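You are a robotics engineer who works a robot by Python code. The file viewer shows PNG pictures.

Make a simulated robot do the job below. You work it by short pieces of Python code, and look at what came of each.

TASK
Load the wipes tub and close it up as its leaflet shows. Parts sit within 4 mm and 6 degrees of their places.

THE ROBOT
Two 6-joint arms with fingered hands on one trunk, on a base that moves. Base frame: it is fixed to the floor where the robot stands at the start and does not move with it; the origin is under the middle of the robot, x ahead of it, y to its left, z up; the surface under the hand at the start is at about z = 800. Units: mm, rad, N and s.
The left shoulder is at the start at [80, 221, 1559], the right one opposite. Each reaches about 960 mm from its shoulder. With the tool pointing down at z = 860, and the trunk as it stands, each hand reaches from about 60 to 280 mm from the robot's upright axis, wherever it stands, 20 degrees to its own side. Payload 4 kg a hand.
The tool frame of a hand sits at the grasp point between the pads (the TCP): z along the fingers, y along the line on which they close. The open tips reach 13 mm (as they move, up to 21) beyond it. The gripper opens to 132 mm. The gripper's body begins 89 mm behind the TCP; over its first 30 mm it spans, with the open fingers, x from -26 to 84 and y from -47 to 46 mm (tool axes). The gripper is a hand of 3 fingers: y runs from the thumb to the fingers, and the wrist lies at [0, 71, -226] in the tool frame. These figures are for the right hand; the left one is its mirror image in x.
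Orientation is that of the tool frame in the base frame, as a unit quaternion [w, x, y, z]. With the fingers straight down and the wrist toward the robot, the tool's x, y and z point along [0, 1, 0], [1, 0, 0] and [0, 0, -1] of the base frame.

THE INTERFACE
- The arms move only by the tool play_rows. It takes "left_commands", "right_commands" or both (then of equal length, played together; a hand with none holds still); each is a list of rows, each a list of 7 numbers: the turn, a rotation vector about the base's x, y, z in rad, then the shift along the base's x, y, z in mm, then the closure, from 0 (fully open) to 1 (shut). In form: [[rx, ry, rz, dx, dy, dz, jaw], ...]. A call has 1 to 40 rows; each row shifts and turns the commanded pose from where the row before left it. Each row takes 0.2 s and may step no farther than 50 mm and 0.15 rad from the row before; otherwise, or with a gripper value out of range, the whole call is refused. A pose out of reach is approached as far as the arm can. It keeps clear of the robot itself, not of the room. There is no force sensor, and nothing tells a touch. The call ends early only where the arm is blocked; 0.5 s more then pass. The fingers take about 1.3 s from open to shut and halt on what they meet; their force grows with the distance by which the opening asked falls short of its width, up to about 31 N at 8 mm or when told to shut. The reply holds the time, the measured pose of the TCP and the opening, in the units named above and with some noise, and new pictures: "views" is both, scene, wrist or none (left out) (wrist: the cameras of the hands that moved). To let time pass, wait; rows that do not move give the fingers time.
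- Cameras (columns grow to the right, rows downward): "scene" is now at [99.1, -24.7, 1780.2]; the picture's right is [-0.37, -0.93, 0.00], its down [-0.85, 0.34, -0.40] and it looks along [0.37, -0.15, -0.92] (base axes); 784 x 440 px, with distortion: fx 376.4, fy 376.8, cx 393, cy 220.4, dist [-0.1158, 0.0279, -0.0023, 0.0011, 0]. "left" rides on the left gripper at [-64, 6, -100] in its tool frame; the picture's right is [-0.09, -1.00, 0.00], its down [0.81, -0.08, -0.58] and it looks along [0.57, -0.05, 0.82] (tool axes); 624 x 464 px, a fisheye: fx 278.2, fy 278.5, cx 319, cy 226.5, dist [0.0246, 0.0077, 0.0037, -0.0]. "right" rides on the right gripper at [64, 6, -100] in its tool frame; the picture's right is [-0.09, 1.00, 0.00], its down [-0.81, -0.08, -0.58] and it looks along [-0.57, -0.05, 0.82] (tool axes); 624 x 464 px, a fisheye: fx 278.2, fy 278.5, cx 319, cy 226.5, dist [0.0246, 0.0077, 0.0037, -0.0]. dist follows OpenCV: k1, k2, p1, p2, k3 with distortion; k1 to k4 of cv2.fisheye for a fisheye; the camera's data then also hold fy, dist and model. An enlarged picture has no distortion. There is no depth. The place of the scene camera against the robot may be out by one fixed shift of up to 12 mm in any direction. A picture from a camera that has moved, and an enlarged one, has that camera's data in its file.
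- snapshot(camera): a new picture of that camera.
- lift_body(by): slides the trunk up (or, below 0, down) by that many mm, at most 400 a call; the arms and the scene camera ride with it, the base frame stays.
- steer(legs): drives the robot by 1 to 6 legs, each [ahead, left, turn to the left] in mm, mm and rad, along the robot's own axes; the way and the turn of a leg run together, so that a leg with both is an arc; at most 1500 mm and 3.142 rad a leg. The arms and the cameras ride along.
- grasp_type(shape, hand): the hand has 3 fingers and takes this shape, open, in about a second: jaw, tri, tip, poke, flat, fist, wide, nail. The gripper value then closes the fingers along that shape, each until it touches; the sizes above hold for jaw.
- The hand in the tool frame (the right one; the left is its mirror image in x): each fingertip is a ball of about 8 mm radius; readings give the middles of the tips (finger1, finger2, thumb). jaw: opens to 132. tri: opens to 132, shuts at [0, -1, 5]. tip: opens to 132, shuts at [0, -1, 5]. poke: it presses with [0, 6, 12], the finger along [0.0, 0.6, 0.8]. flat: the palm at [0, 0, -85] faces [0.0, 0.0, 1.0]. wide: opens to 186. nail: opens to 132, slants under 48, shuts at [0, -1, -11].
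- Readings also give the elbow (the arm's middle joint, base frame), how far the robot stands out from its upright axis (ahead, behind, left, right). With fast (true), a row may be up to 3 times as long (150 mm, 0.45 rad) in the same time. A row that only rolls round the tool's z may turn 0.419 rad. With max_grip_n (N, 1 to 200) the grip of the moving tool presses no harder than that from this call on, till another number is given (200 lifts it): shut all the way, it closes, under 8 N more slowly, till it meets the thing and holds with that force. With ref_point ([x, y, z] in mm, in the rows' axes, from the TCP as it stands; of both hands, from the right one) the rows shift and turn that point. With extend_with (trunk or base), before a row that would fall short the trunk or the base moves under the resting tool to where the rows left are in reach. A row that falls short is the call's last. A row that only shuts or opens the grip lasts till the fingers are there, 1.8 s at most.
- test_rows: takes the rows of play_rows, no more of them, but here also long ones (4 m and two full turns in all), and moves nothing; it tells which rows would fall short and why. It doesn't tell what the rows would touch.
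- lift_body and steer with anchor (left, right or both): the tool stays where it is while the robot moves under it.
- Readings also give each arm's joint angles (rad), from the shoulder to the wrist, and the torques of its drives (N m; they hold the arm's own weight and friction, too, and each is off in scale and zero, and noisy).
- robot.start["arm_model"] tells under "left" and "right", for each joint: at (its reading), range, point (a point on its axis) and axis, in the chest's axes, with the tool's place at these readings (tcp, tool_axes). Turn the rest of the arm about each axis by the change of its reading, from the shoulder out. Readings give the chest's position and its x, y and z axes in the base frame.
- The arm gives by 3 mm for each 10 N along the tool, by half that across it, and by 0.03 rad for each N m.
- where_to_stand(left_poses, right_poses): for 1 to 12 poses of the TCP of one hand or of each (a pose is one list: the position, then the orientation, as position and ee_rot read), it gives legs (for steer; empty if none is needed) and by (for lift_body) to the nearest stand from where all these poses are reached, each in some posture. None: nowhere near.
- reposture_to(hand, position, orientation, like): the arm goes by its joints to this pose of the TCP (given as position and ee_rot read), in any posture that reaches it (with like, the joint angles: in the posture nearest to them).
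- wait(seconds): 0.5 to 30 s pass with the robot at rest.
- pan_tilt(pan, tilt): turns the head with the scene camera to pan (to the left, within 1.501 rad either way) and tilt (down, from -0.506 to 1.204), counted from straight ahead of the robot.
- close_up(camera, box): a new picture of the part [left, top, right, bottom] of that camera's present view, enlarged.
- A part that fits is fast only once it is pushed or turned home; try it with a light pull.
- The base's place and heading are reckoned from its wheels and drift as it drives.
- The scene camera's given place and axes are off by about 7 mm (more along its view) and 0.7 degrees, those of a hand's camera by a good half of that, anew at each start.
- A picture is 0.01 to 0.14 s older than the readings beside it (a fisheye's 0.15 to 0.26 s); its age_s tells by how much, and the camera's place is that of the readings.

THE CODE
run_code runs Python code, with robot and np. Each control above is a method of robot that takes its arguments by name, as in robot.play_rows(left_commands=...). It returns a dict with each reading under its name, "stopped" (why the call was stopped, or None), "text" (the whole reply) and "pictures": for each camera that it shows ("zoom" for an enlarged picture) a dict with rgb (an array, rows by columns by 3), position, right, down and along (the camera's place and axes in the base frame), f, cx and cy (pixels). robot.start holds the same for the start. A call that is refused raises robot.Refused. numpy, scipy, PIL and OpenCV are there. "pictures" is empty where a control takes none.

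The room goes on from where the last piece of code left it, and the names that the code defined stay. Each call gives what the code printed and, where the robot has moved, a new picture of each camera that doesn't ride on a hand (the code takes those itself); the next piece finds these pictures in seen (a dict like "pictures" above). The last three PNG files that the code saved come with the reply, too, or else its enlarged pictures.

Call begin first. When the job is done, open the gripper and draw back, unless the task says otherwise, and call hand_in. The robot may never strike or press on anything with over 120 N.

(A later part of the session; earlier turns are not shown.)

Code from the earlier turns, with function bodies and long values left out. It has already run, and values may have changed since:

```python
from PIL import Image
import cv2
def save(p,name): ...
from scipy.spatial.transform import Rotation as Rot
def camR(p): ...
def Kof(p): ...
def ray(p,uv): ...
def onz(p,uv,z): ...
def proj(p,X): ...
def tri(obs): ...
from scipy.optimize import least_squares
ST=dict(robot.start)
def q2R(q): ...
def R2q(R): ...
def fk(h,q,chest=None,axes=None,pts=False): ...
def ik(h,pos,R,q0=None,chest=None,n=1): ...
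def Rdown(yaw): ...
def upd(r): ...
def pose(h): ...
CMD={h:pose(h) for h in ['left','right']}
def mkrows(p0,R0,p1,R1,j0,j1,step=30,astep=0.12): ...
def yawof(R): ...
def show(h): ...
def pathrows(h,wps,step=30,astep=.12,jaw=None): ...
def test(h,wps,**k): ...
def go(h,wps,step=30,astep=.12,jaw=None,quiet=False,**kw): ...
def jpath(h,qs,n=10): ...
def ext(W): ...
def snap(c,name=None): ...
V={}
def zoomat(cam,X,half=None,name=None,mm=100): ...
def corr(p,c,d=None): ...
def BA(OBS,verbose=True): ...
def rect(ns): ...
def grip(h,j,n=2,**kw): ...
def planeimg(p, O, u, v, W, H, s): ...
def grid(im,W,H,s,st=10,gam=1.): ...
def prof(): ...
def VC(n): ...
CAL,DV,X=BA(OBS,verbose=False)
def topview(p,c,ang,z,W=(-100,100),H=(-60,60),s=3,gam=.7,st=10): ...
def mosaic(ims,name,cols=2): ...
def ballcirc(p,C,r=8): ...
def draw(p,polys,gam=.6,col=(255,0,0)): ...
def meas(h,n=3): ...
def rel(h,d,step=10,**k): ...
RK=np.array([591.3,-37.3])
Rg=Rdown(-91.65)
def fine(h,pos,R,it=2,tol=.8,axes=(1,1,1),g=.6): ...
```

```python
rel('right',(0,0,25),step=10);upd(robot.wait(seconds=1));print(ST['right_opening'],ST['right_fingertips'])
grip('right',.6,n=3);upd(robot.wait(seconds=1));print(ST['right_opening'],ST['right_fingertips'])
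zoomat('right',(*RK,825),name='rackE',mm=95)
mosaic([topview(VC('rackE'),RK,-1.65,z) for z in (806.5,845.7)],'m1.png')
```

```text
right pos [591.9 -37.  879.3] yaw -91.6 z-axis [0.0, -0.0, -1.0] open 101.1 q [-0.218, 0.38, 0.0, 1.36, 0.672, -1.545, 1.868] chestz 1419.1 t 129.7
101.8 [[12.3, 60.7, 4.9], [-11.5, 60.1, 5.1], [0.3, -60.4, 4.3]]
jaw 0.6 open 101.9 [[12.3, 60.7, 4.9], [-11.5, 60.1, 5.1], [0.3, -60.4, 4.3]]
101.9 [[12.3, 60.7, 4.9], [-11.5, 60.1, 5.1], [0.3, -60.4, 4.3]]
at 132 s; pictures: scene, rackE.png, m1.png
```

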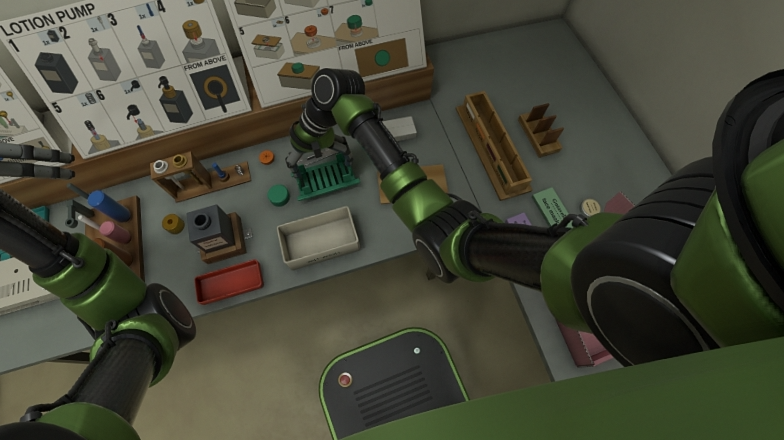

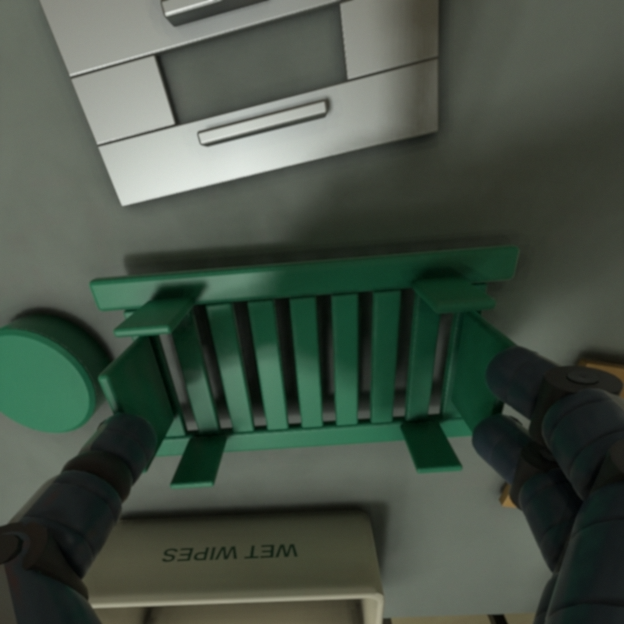

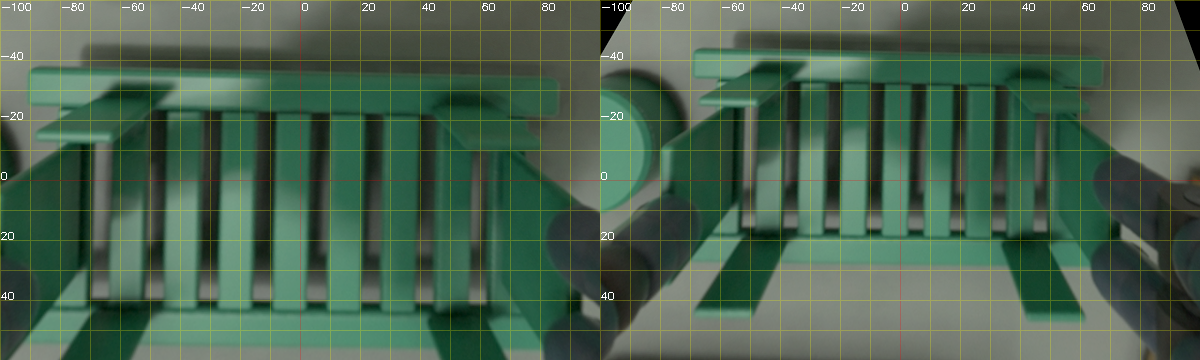

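```python
def pnp(p,model,uv,x0):
    model=np.array(model,float);uv=np.array(uv,float)
    f=lambda x:(proj(p,model@Rot.from_rotvec(x[3:]).as_matrix().T+x[:3])-uv).ravel()
    s=least_squares(f,np.array(x0,float));print('pnp',s.x[:3],np.degrees(s.x[3:]),'rms',np.sqrt(np.mean(s.fun**2)).round(2));return s.x
# rack frame: origin on the table under the middle; x across, y along
def rackpolys():
    P=[]
    for s in (1,-1):
        P.append([(s*29.3,-77.7,5.5),(s*39.7,-77.7,5.5),(s*39.7,77.7,5.5),(s*29.3,77.7,5.5)])
        P.append([(-19.7,s*61.8,44.7),(19.7,s*61.8,44.7),(19.7,s*65,44.7),(-19.7,s*65,44.7)])
        for t in (1,-1): P.append([(s*29.6,t*39.5,39.5),(s*32.6,t*39.5,39.5),(s*32.6,t*57.5,39.5),(s*29.6,t*57.5,39.5)])
    return [np.array(q,float) for q in P]
def place(polys,x): R=Rot.from_rotvec(x[3:]).as_matrix();return [q@R.T+x[:3] for q in polys]
def ov(p,polys,**k): return draw(p,[proj(p,q) for q in polys],**k)
x0=np.array([591.3,-37.3,801,0,0,np.radians(-1.65)])
xr=pnp(VC('rackE'),[(39.7,77.7,5.5),(39.7,-77.7,5.5),(19.7,65,44.7),(-31,39.5,39.5),(-31,57.5,39.5),(-31,-39.5,39.5),(-31,-57.5,39.5),(31,57.5,39.5),(31,39.5,39.5)],[(90,283),(520,245),(99,377),(213,484),(171,486),(418,470),(462,468),(115,333),(164,329)],x0+[0,0,20,0,0,0])
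mosaic([ov(VC('rackD'),place(rackpolys(),x0)),ov(VC('rackE'),place(rackpolys(),xr))],'m1.png')
zoomat('scene',(*RK,870),name='g2',mm=60)
t,R=pose('right');zoomat('right',t+R@[0,-62,8],name='g1',mm=25)
```

```text
pnp [590.21 -35.34 821.8 ] [-0.81  0.39 -1.94] rms 1.79
at 132 s; pictures: m1.png, g2.png, g1.png
```

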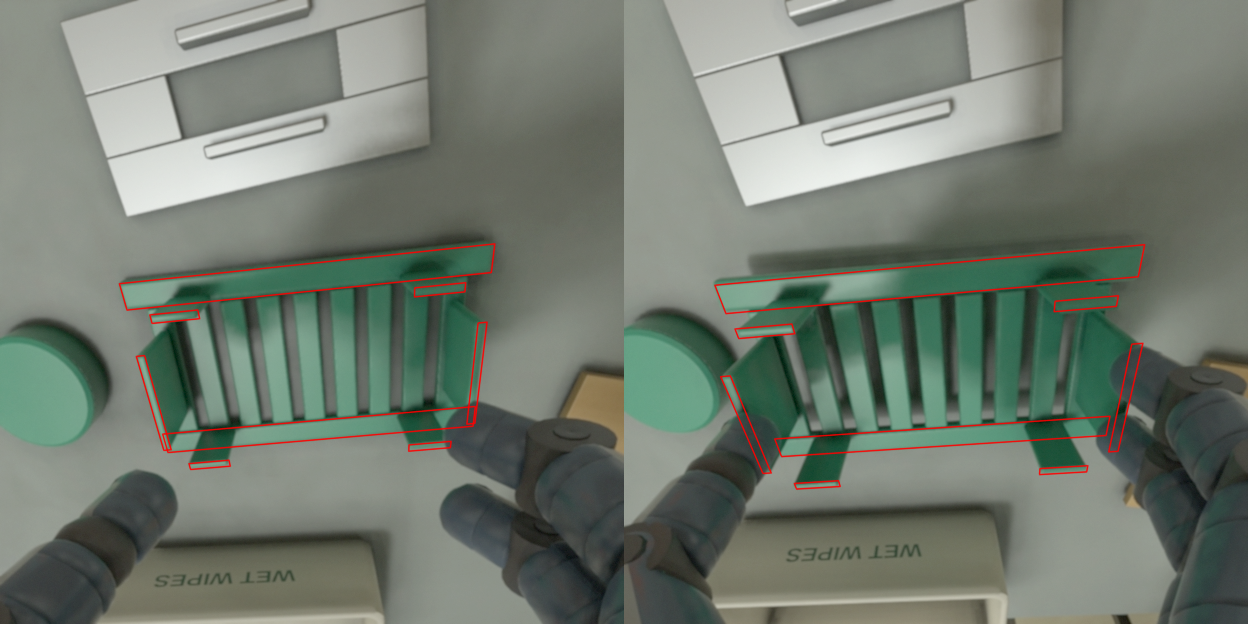

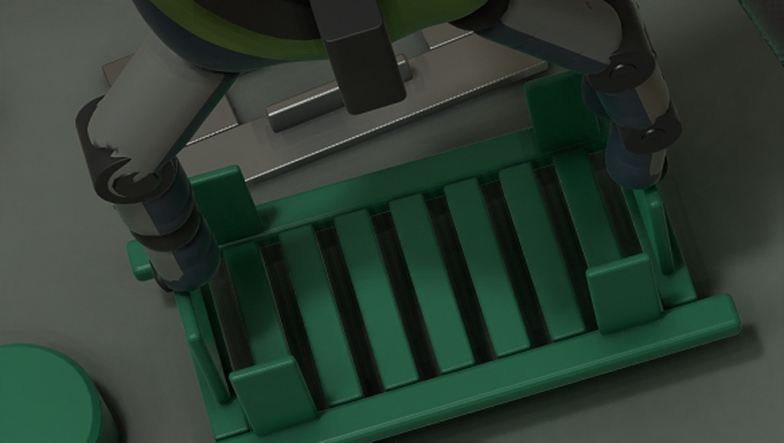

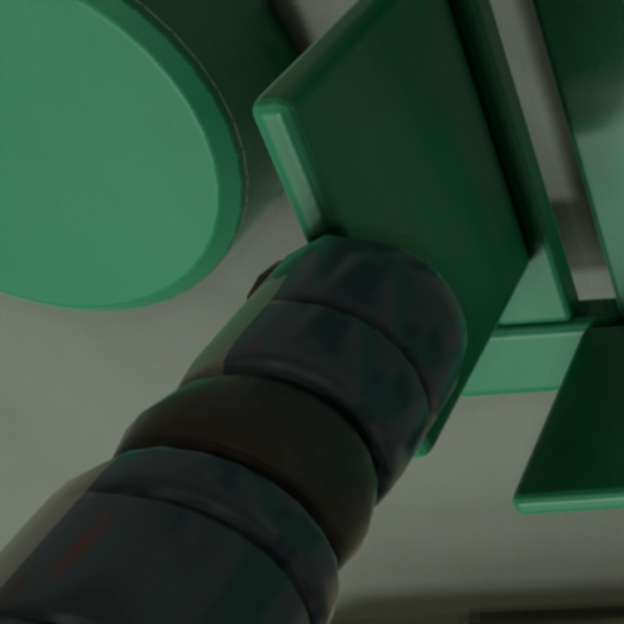

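```python
def toolpic(box=(150,60,490,400)):
    z=robot.close_up(camera='right',box=list(box))['pictures']['zoom'];return z
A=toolpic()
rel('right',(0,0,-16),step=5);upd(robot.wait(seconds=10));print(ST['right_opening'])
rel('right',(-12,0,0),step=12);rel('right',(12,0,0),step=12);upd(robot.wait(seconds=1));print(ST['right_opening'],ST['right_fingertips'])
B=toolpic()
g=lambda p:cv2.cvtColor(p['rgb'],cv2.COLOR_RGB2GRAY)
def gr(p): x=p['rgb'].astype(float);return np.clip((x[...,1]-x[...,0])*4,0,255).astype(np.uint8)
mosaic([draw(B,[]),np.dstack([gr(A),gr(B),gr(B)])],'m1.png')
```

```text
right pos [590.8 -37.3 863.8] yaw -91.7 z-axis [-0.0, -0.002, -1.0] open 101.9 q [-0.218, 0.38, 0.0, 1.318, 0.674, -1.511, 1.841] chestz 1419.2 t 133.6
101.9
right pos [579.  -35.6 863.6] yaw -91.7 z-axis [0.0, -0.0, -1.0] open 101.9 q [-0.225, 0.347, 0.0, 1.368, 0.672, -1.518, 1.857] chestz 1419.2 t 144.5
right pos [591.9 -37.7 863.4] yaw -91.7 z-axis [-0.002, 0.0, -1.0] open 101.9 q [-0.218, 0.382, 0.0, 1.314, 0.674, -1.51, 1.841] chestz 1419.7 t 145.2
101.9 [[12.3, 60.7, 4.9], [-11.5, 60.1, 5.1], [0.3, -60.4, 4.3]]
at 146 s; pictures: scene, m1.png
```

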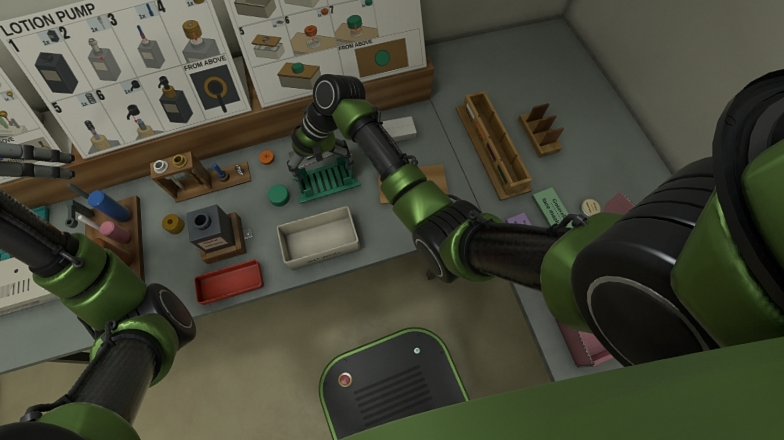

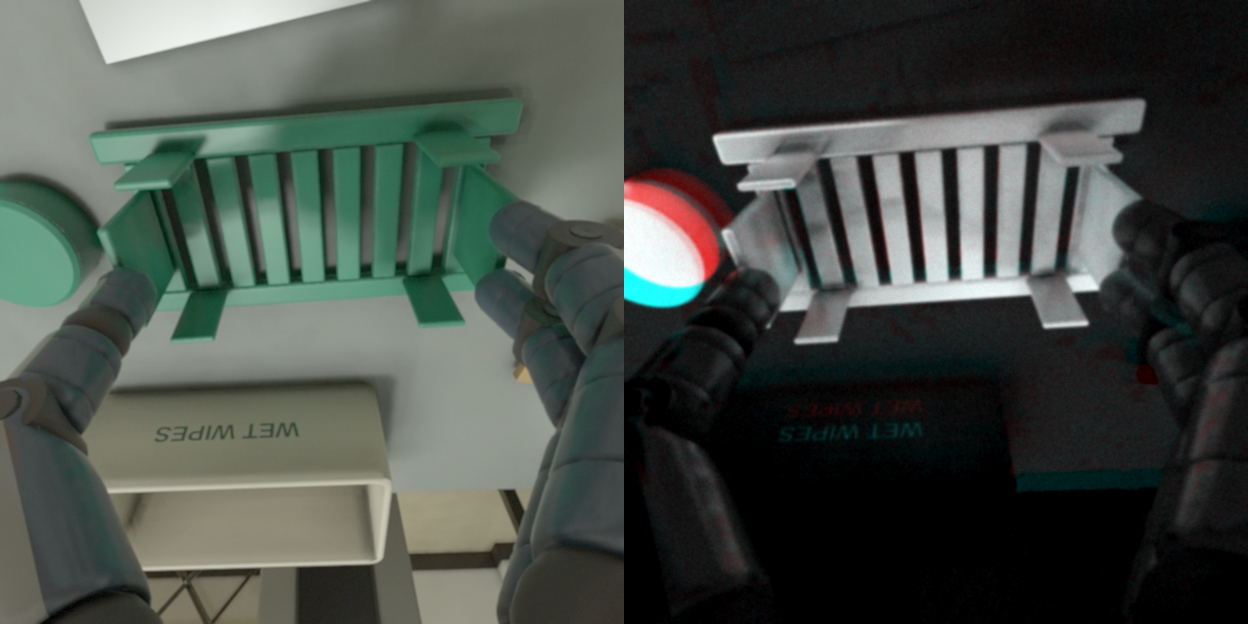

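```python
def T_of(p,R): T=np.eye(4);T[:3,:3]=R;T[:3,3]=p;return T
def T_x(x): return T_of(x[:3],Rot.from_rotvec(x[3:]).as_matrix())
def x_T(T): return np.r_[T[:3,3],Rot.from_matrix(T[:3,:3]).as_rotvec()]
HELD=np.linalg.inv(T_of(*V['rackE']['tool']))@T_x(xr);print(HELD)
TUB=np.array([441.5,26.5]);TA=-4.0
def tool_for(c,z,ang,H=None):
    T=T_x(np.array([c[0],c[1],z,0,0,np.radians(ang)]))@np.linalg.inv(HELD if H is None else H);return T[:3,3],T[:3,:3]
p1,R1_=tool_for(TUB,875,TA);print(p1,yawof(R1_),R1_[:,2])
go('right',[((591,-37,p1[2]),None)],step=12)
go('right',[(p1,R1_)],step=15);fine('right',p1,R1_)
z=zoomat('right',(*TUB,865),name='rackF',mm=105)
def rrect(a,b,r,z):
    P=[]
    for cx,cy,a0 in [(a-r,b-r,0),(-a+r,b-r,90),(-a+r,-b+r,180),(a-r,-b+r,270)]:
        for t in np.radians(np.linspace(a0,a0+90,5)): P.append((cx+r*np.cos(t),cy+r*np.sin(t),z))
    return np.array(P)
def tubpolys(): return [rrect(45.7,83.7,7,60.5),rrect(42.5,80.5,4,60.5)]
xt=np.array([*TUB,801,0,0,np.radians(TA)])
xh=x_T(T_of(*z['tool'])@HELD);print(xh[:3],np.degrees(xh[3:]))
Image.fromarray(ov(VC('rackF'),place(rackpolys(),xh)+place(tubpolys(),xt))).save('m1.png')
zoomat('scene',(*TUB,875),name='g2',mm=70)
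```

```text
[[ 1.    0.    0.   -1.63]
 [ 0.   -1.   -0.01 -1.72]
 [ 0.    0.01 -1.   57.79]
 [ 0.    0.    0.    1.  ]]
[442.69  23.99 932.78] -93.77279975004438 [ 0.01  0.01 -1.  ]
right pos [592.5 -36.1 932. ] yaw -91.7 z-axis [0.0, -0.0, -1.0] open 101.9 q [-0.22, 0.403, 0.0, 1.48, 0.674, -1.653, 1.958] chestz 1419.7 t 148.0
right pos [443.4  23.9 932.3] yaw -93.8 z-axis [0.004, 0.008, -1.0] open 101.8 q [-0.45, 0.082, 0.0, 1.923, 0.599, -1.595, 2.227] chestz 1419.7 t 150.7
fine [443.35  24.   932.45] yaw -93.67 err [-0.66 -0.01  0.33] [ 0.23 -0.07 -0.1 ]
[442.13  26.28 874.62] [-0.23  0.06 -3.9 ]
at 152 s; pictures: scene, rackF.png, m1.png, g2.png
```

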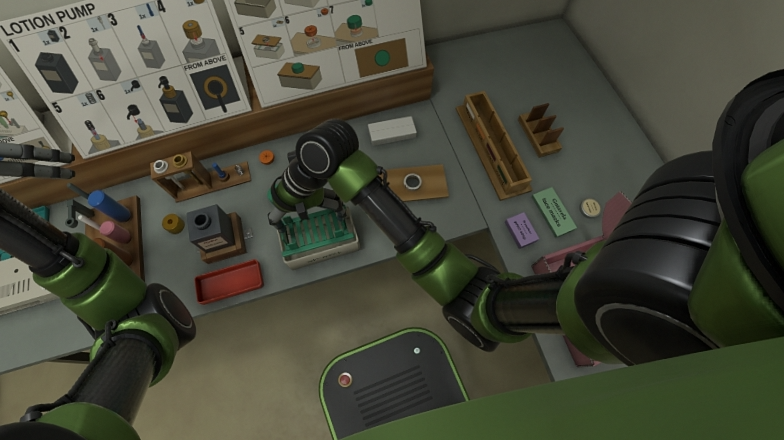

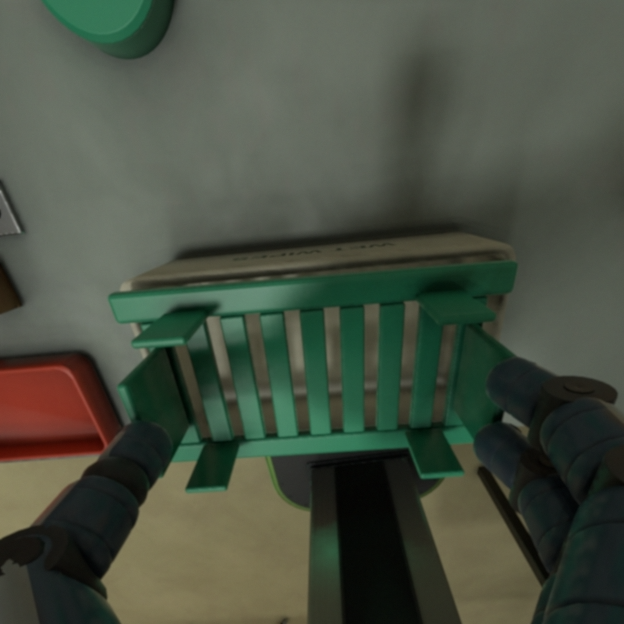

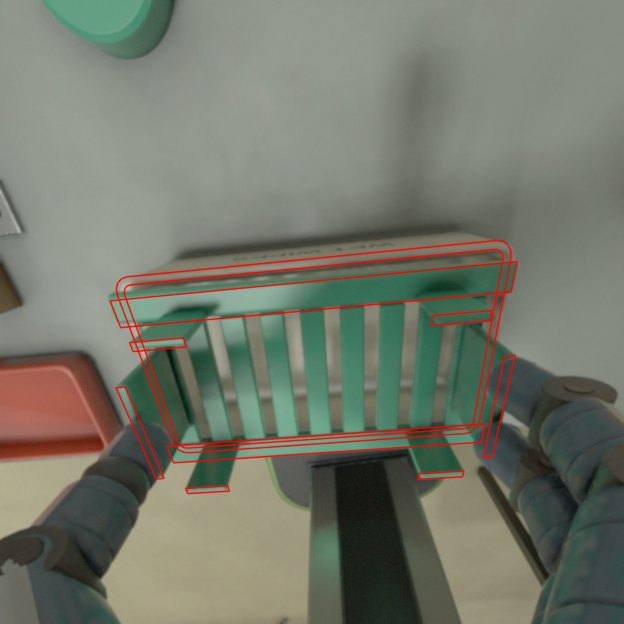

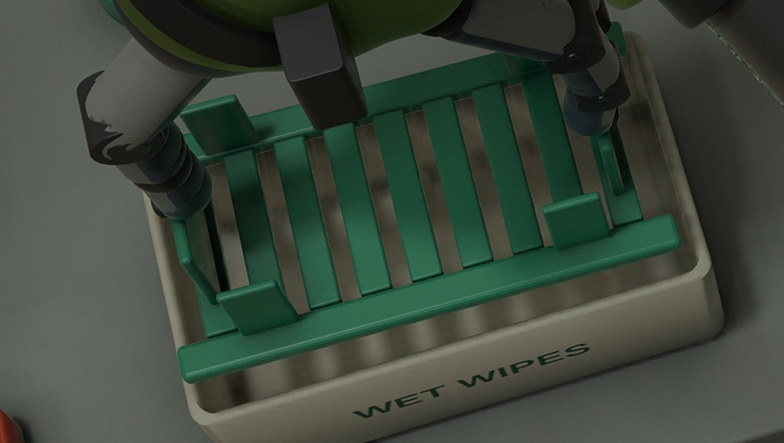

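```python
rel('right',(0,0,-8),step=4);upd(robot.wait(seconds=1))
z=zoomat('right',(*TUB,865),name='rackF',mm=100);s=zoomat('scene',(*TUB,865),name='g2',mm=65)
xh=x_T(T_of(*z['tool'])@HELD);print(xh[:3],np.degrees(xh[3:]))
mosaic([topview(VC('rackF'),TUB,TA,zz,W=(-95,95),H=(-55,55),s=6,st=5) for zz in (861.5,xh[2]+5.5)],'m1.png',cols=1)
mosaic([topview(s,TUB,TA,zz,W=(-100,100),H=(-60,60),s=6,st=5) for zz in (861.5,xh[2]+5.5)],'m2.png',cols=1)
```

```text
right pos [442.5  24.5 924.4] yaw -93.7 z-axis [0.002, 0.008, -1.0] open 101.8 q [-0.45, 0.075, 0.0, 1.908, 0.6, -1.578, 2.215] chestz 1419.7 t 152.5
[441.23  26.78 866.32] [-0.23  0.06 -3.9 ]
at 154 s; pictures: scene, g2.png, m1.png, m2.png
```

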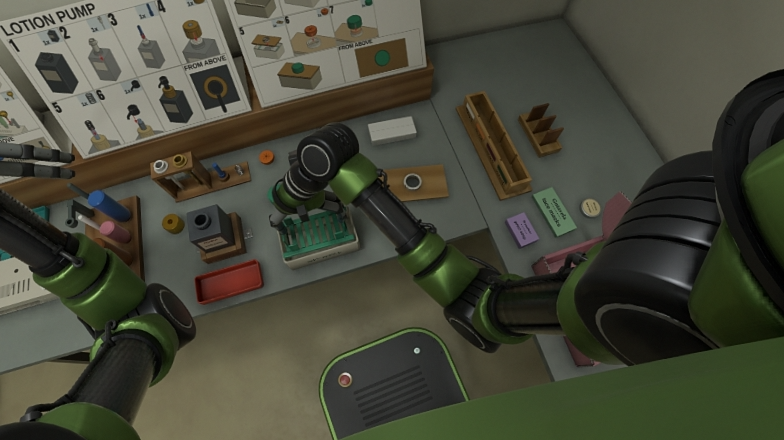

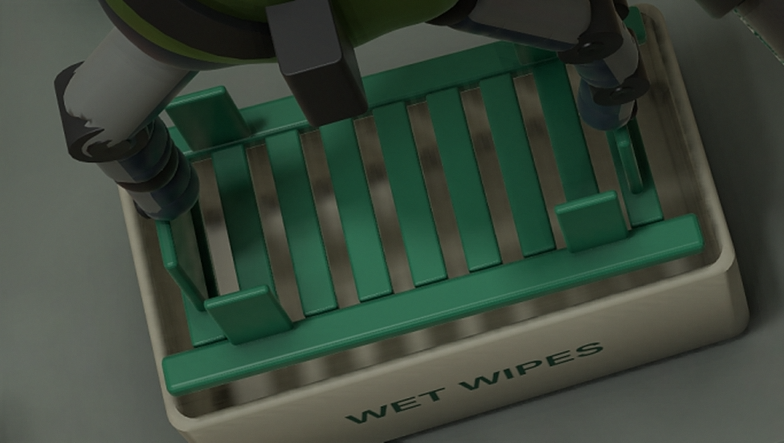

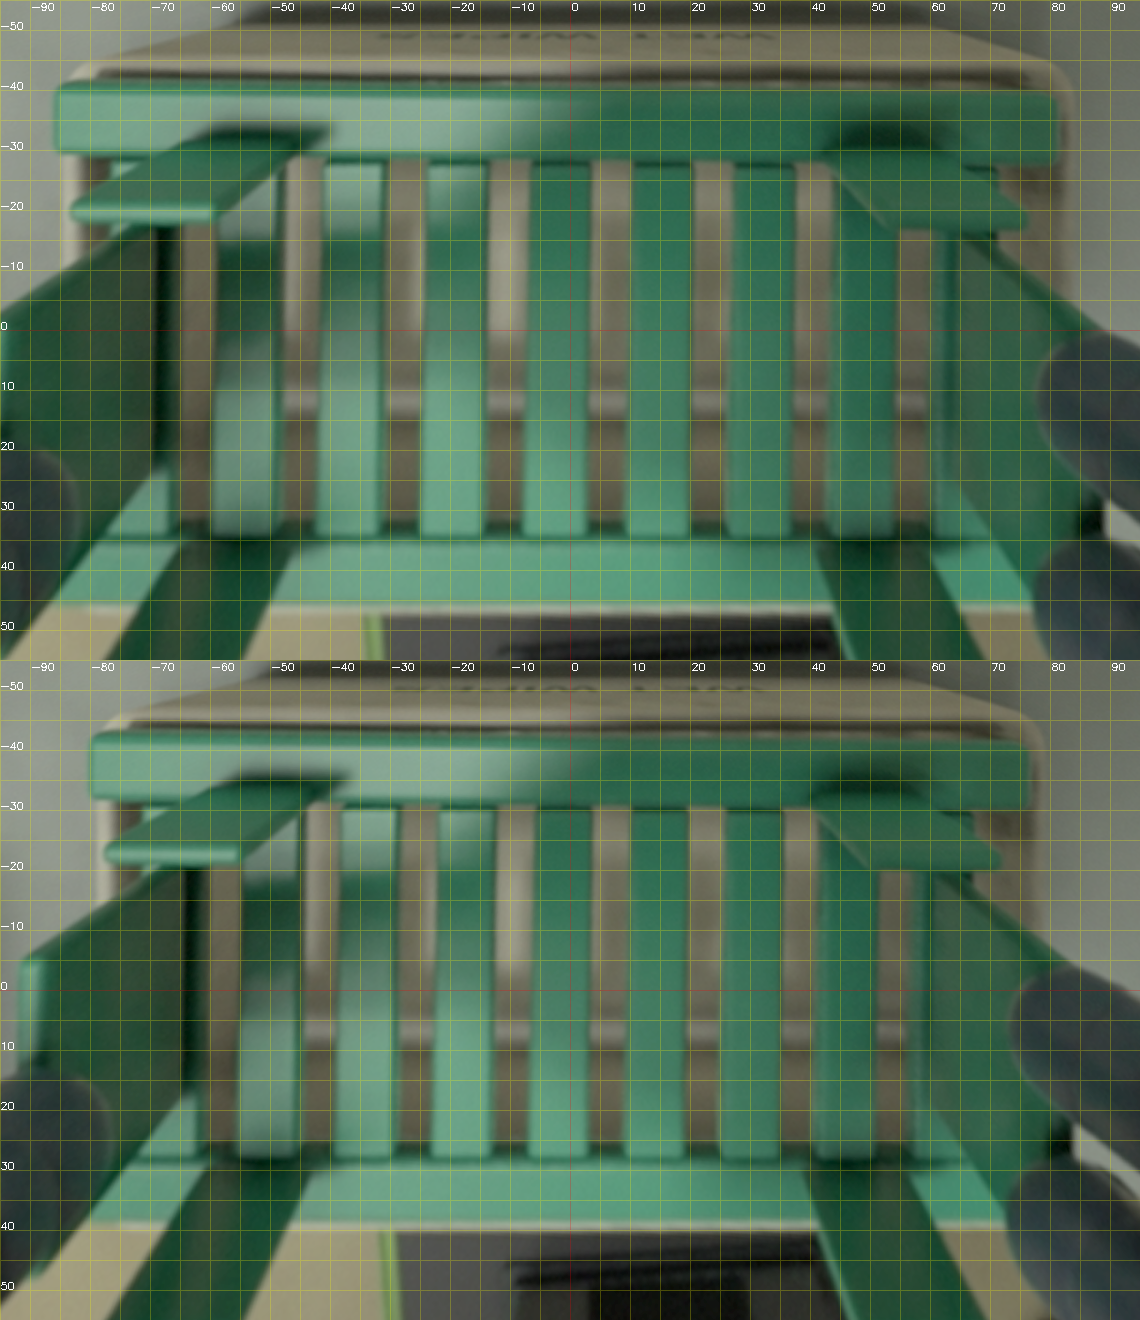

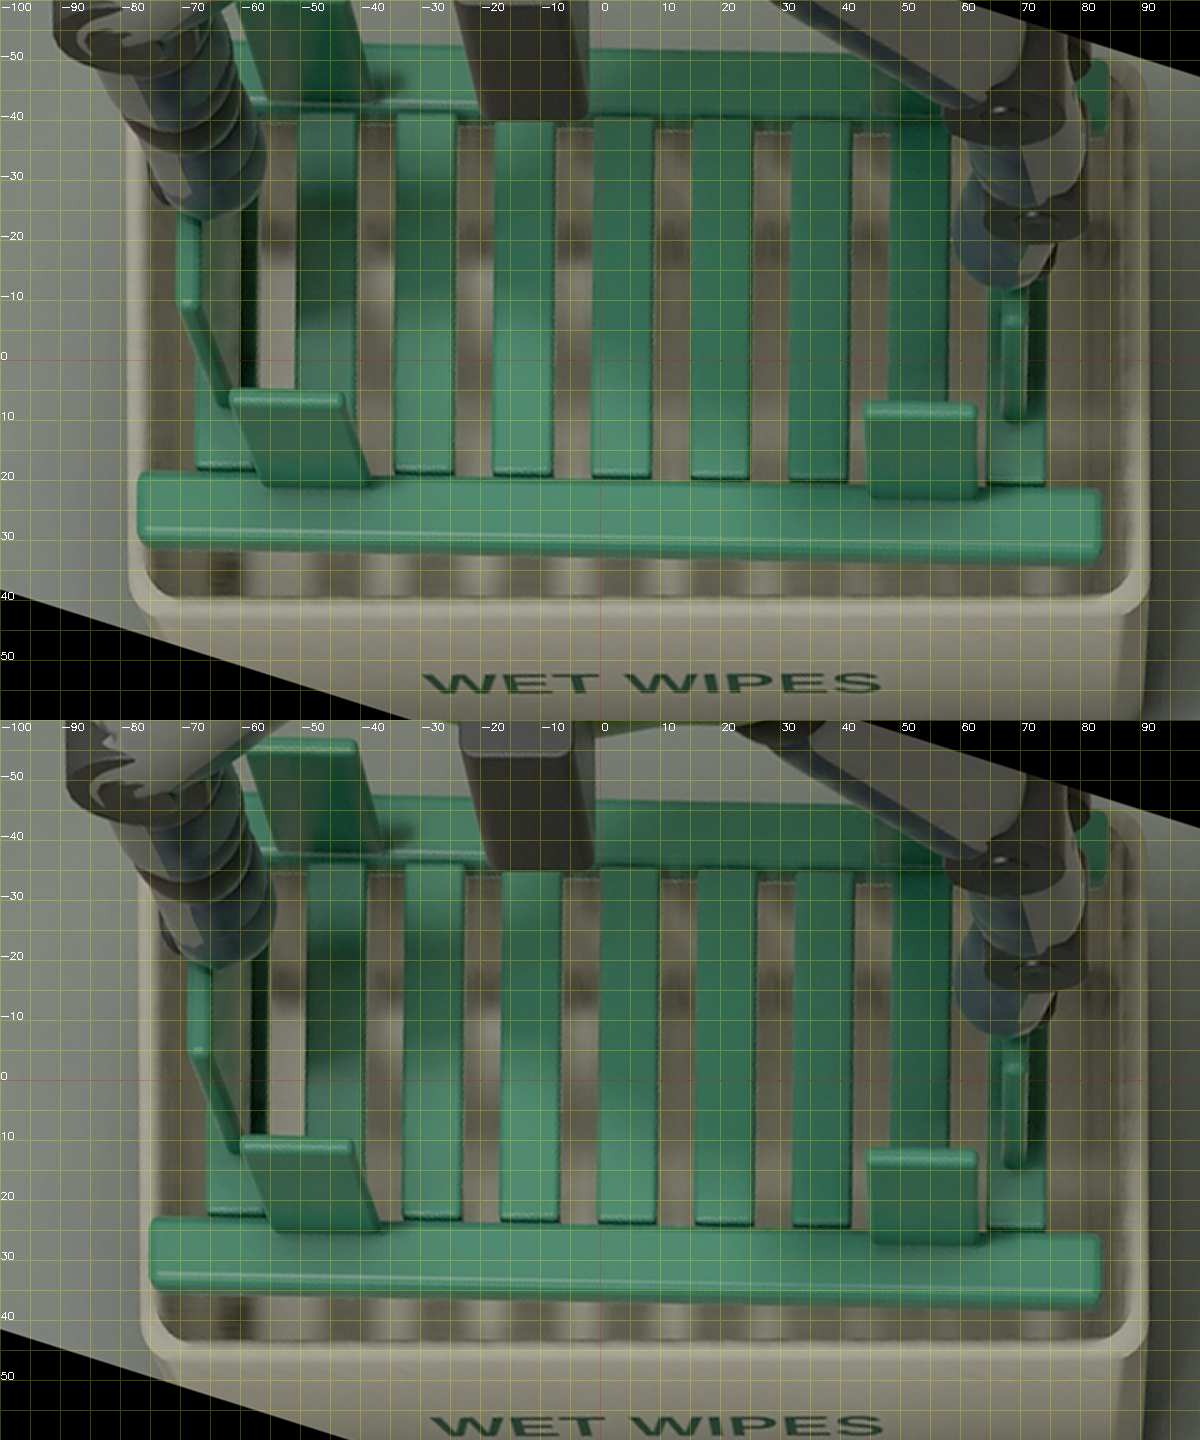

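```python
def adjust(h,d,dyaw=0):
    p,R=meas(h,2);p1=p+np.array(d,float);R1=Rot.from_rotvec([0,0,np.radians(dyaw)]).as_matrix()@R
    pc,Rc=CMD[h];go(h,[(pc+np.array(d,float),Rot.from_rotvec([0,0,np.radians(dyaw)]).as_matrix()@Rc)],quiet=True)
    return fine(h,p1,R1,tol=.6)
pA,RA=adjust('right',(-2.3,-1.5,-1.5),.9)
z=zoomat('right',(*TUB,865),mm=100);s=zoomat('scene',(*TUB,865),mm=65)
mosaic([topview(corr(z,CAL),TUB,TA,861.5,W=(-95,95),H=(-55,55),s=6,st=5),topview(s,TUB,TA,861.5,W=(-90,100),H=(-60,50),s=6,st=5)],'m1.png',cols=1)
```

```text
fine [441.2  22.8 922. ] yaw -92.75 err [-1.   0.2  0.7] [-0.   -0.11 -0.02]
at 159 s; pictures: scene, m1.png
```

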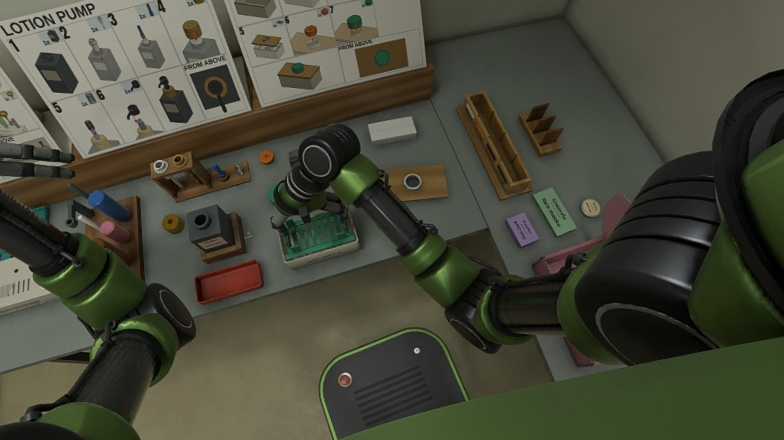

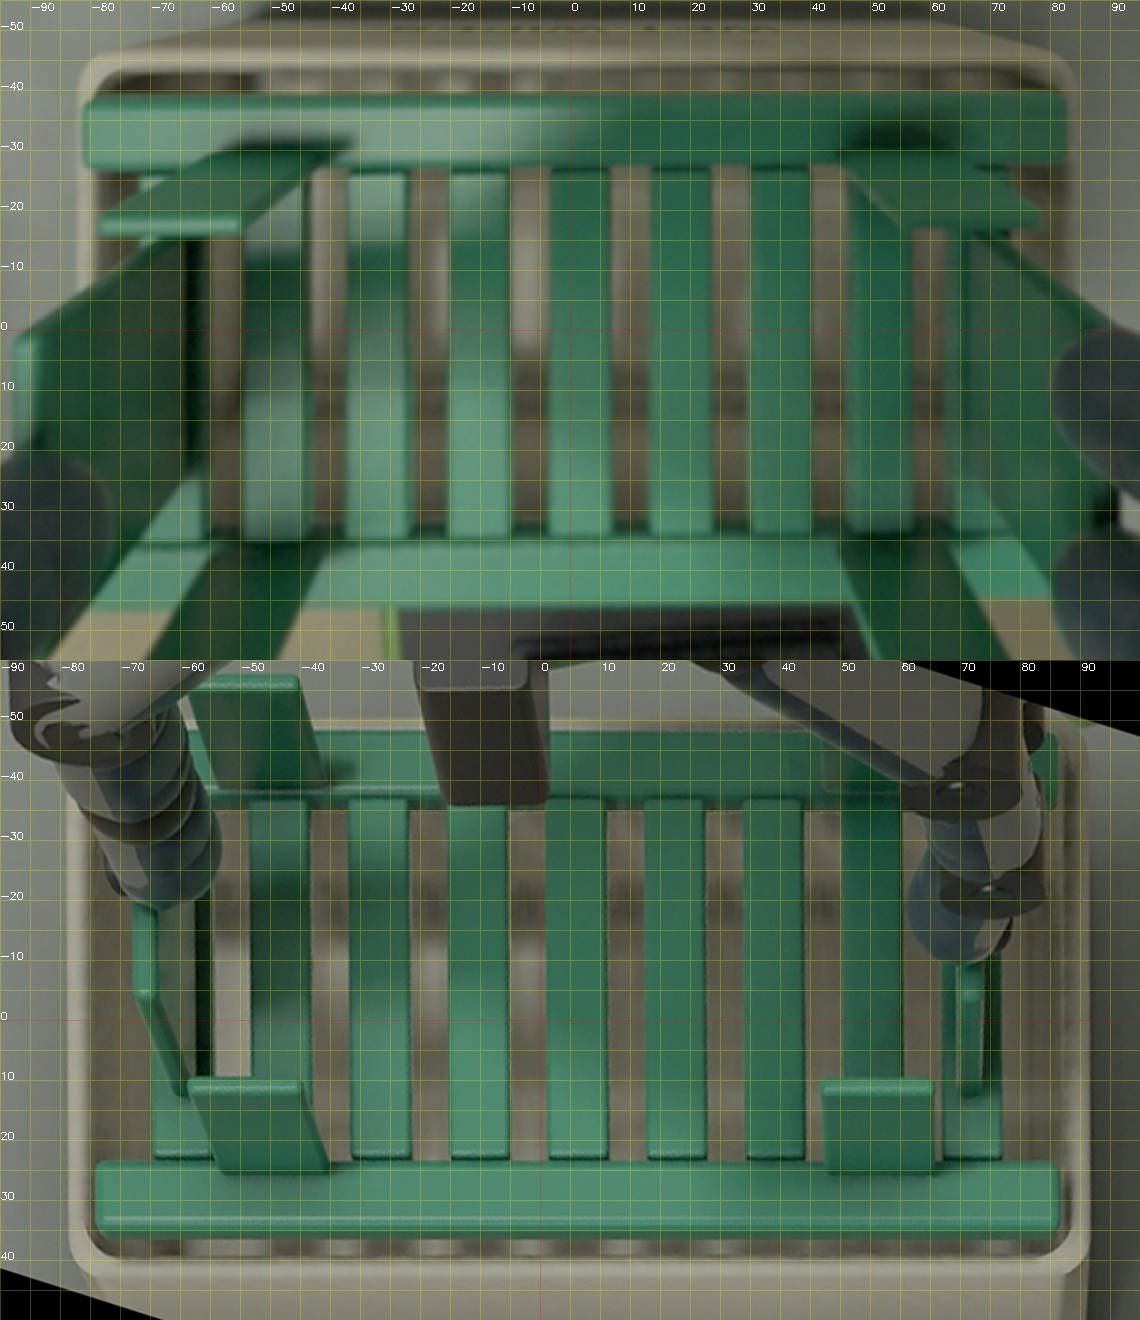

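```python
rel('right',(0,0,-12),step=3);p,R=meas('right',2);print(p)
rel('right',(0,0,-36),step=5);p,R=meas('right',2);print(p,ST['right_opening'])
z=zoomat('right',(*TUB,845),name='rackF',mm=100);s=zoomat('scene',(*TUB,855),name='g2',mm=65)
xh=x_T(T_of(*z['tool'])@HELD);print(xh[:3],np.degrees(xh[3:]))
Image.fromarray(ov(VC('rackF'),place(rackpolys(),xh)+place(tubpolys(),xt))).save('m1.png')
```

```text
right pos [438.8  23.  910.4] yaw -92.6 z-axis [0.008, 0.012, -1.0] open 101.8 q [-0.45, 0.054, 0.0, 1.89, 0.606, -1.552, 2.176] chestz 1419.7 t 160.4
[438.9  23.2 910.6]
right pos [440.2  23.4 873. ] yaw -92.7 z-axis [0.006, 0.01, -1.0] open 101.8 q [-0.449, 0.038, 0.0, 1.803, 0.609, -1.47, 2.119] chestz 1419.7 t 163.7
[440.45  23.3  873.15] 101.8
[439.32  25.67 815.42] [-0.12 -0.06 -2.98]
at 165 s; pictures: scene, rackF.png, g2.png, m1.png
```

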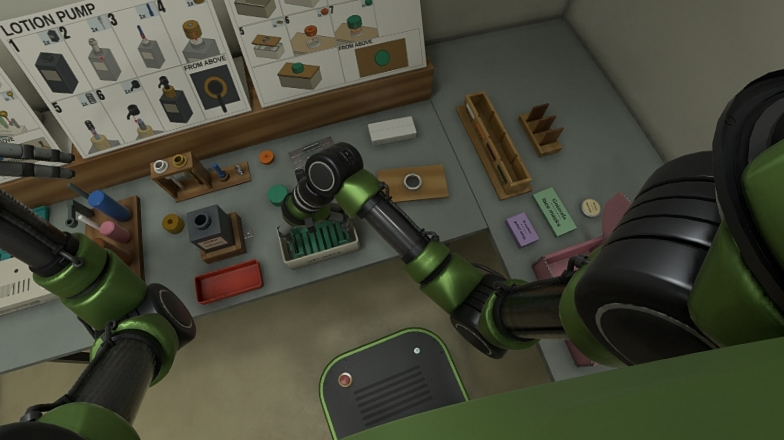

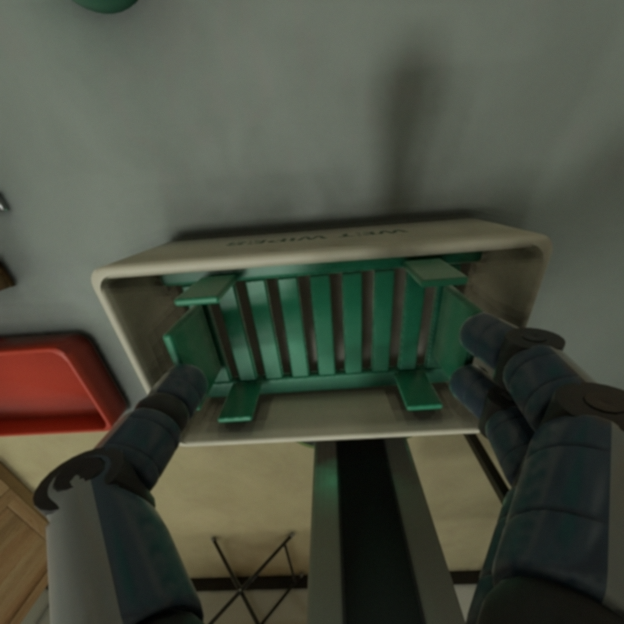

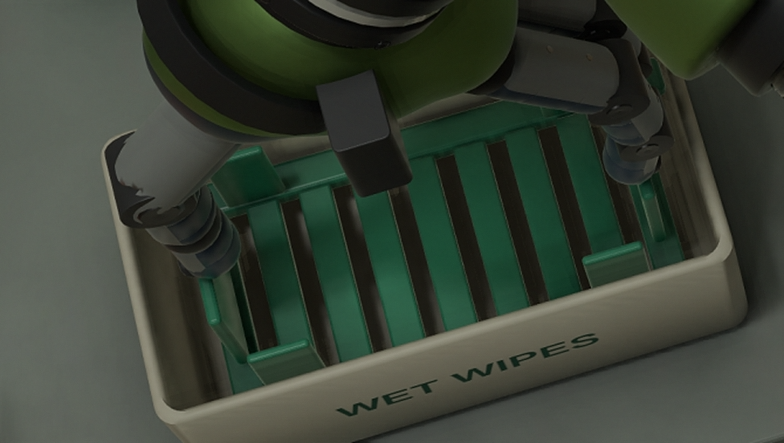

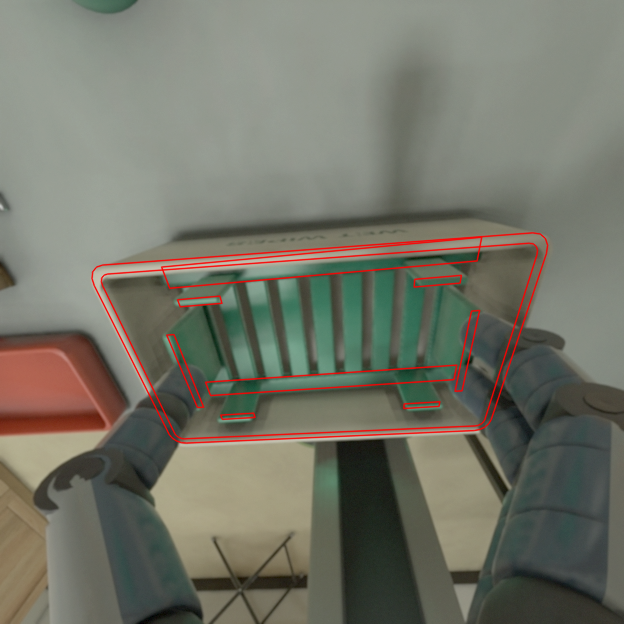

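```python
rel('right',(0,0,-11.5),step=3);p,R=meas('right',2);print(p,ST['right_opening'],CMD['right'][0])
grip('right',.18,n=4);upd(robot.wait(seconds=1));print(ST['right_opening'],ST['right_fingertips'])
rel('right',(0,0,20),step=5);rel('right',(0,0,45),step=15);upd(robot.wait(seconds=.5))
z=zoomat('right',(*TUB,845),name='rackG',mm=100);s=zoomat('scene',(*TUB,845),name='g2',mm=65)
Image.fromarray(ov(VC('rackG'),place(rackpolys(),xt+[0,0,3,0,0,0])+place(tubpolys(),xt))).save('m1.png')
```

```text
right pos [440.9  23.2 865. ] yaw -92.7 z-axis [0.006, 0.01, -1.0] open 101.8 q [-0.449, 0.035, 0.0, 1.777, 0.609, -1.445, 2.101] chestz 1419.7 t 165.8
[440.75  23.4  864.65] 101.8 [439.43  22.04 864.74]
jaw 0.18 open 108.6 [[12.3, 61.9, 4.9], [-11.6, 61.4, 4.6], [-0.3, -64.2, 4.2]]
108.6 [[12.3, 61.9, 4.9], [-11.6, 61.4, 4.6], [-0.3, -64.2, 4.2]]
right pos [440.5  23.5 883.9] yaw -92.6 z-axis [0.006, 0.01, -1.0] open 108.0 q [-0.449, 0.042, 0.0, 1.822, 0.607, -1.489, 2.133] chestz 1419.7 t 170.8
right pos [440.8  22.7 927.7] yaw -92.7 z-axis [0.006, 0.01, -1.0] open 108.0 q [-0.449, 0.072, 0.0, 1.922, 0.606, -1.593, 2.206] chestz 1419.6 t 172.0
at 172 s; pictures: scene, rackG.png, g2.png, m1.png
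```

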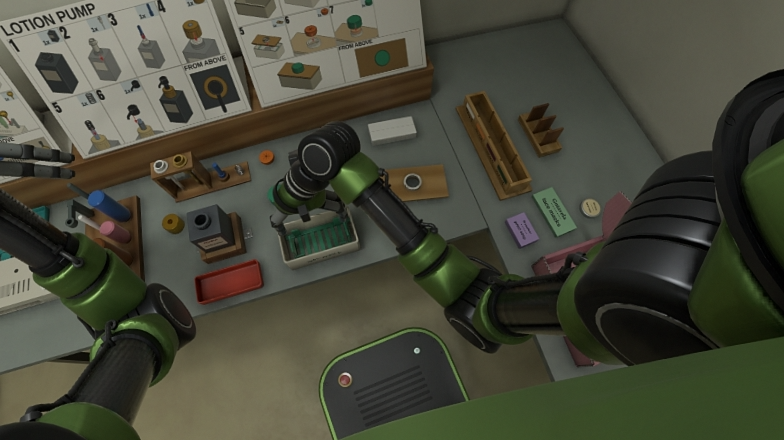

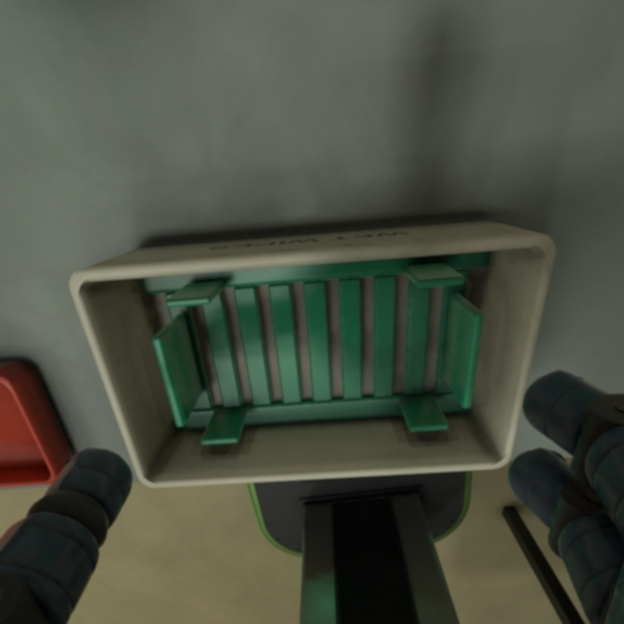

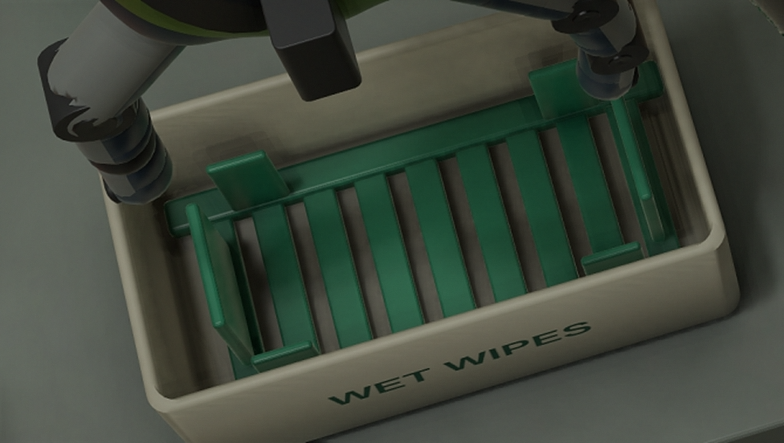

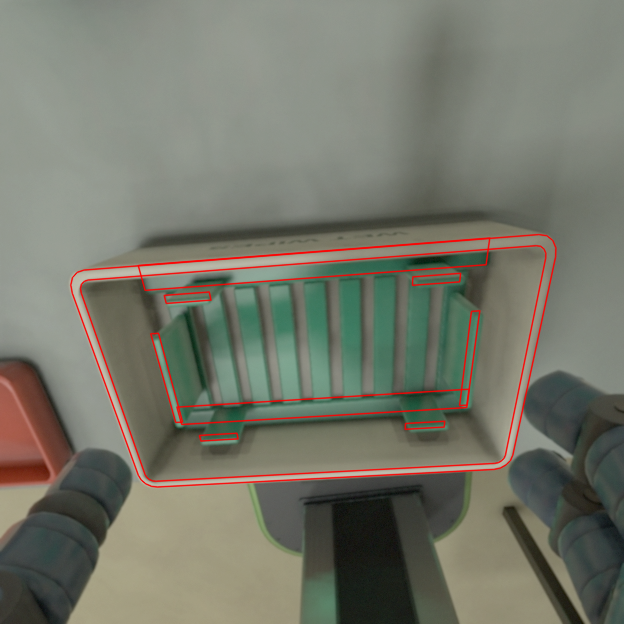

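```python
go('right',[((385,40,935),Rdown(-94))],jaw=0);upd(robot.wait(seconds=.5));zoomat('right',(*TUB,845),name='rackH',mm=100)
go('right',[((420,-60,935),Rdown(-110))]);upd(robot.wait(seconds=.5));zoomat('right',(*TUB,845),name='rackI',mm=100)
mosaic([topview(VC(n),TUB,TA,zz,W=(-95,95),H=(-55,55),s=3.3,st=10) for zz in (861.5,849,809) for n in ('rackG','rackH','rackI')],'m1.png',cols=3)
```

```text
right pos [386.2  42.4 933.8] yaw -93.9 z-axis [0.0, -0.0, -1.0] open 131.3 q [-0.567, -0.021, 0.0, 2.044, 0.543, -1.56, 2.33] chestz 1419.7 t 173.6
right pos [420.9 -59.8 932.9] yaw -110.4 z-axis [0.002, 0.002, -1.0] open 131.3 q [-0.293, -0.091, 0.0, 2.121, 0.539, -1.559, 2.34] chestz 1419.7 t 175.5
at 176 s; pictures: scene, rackH.png, rackI.png, m1.png
```

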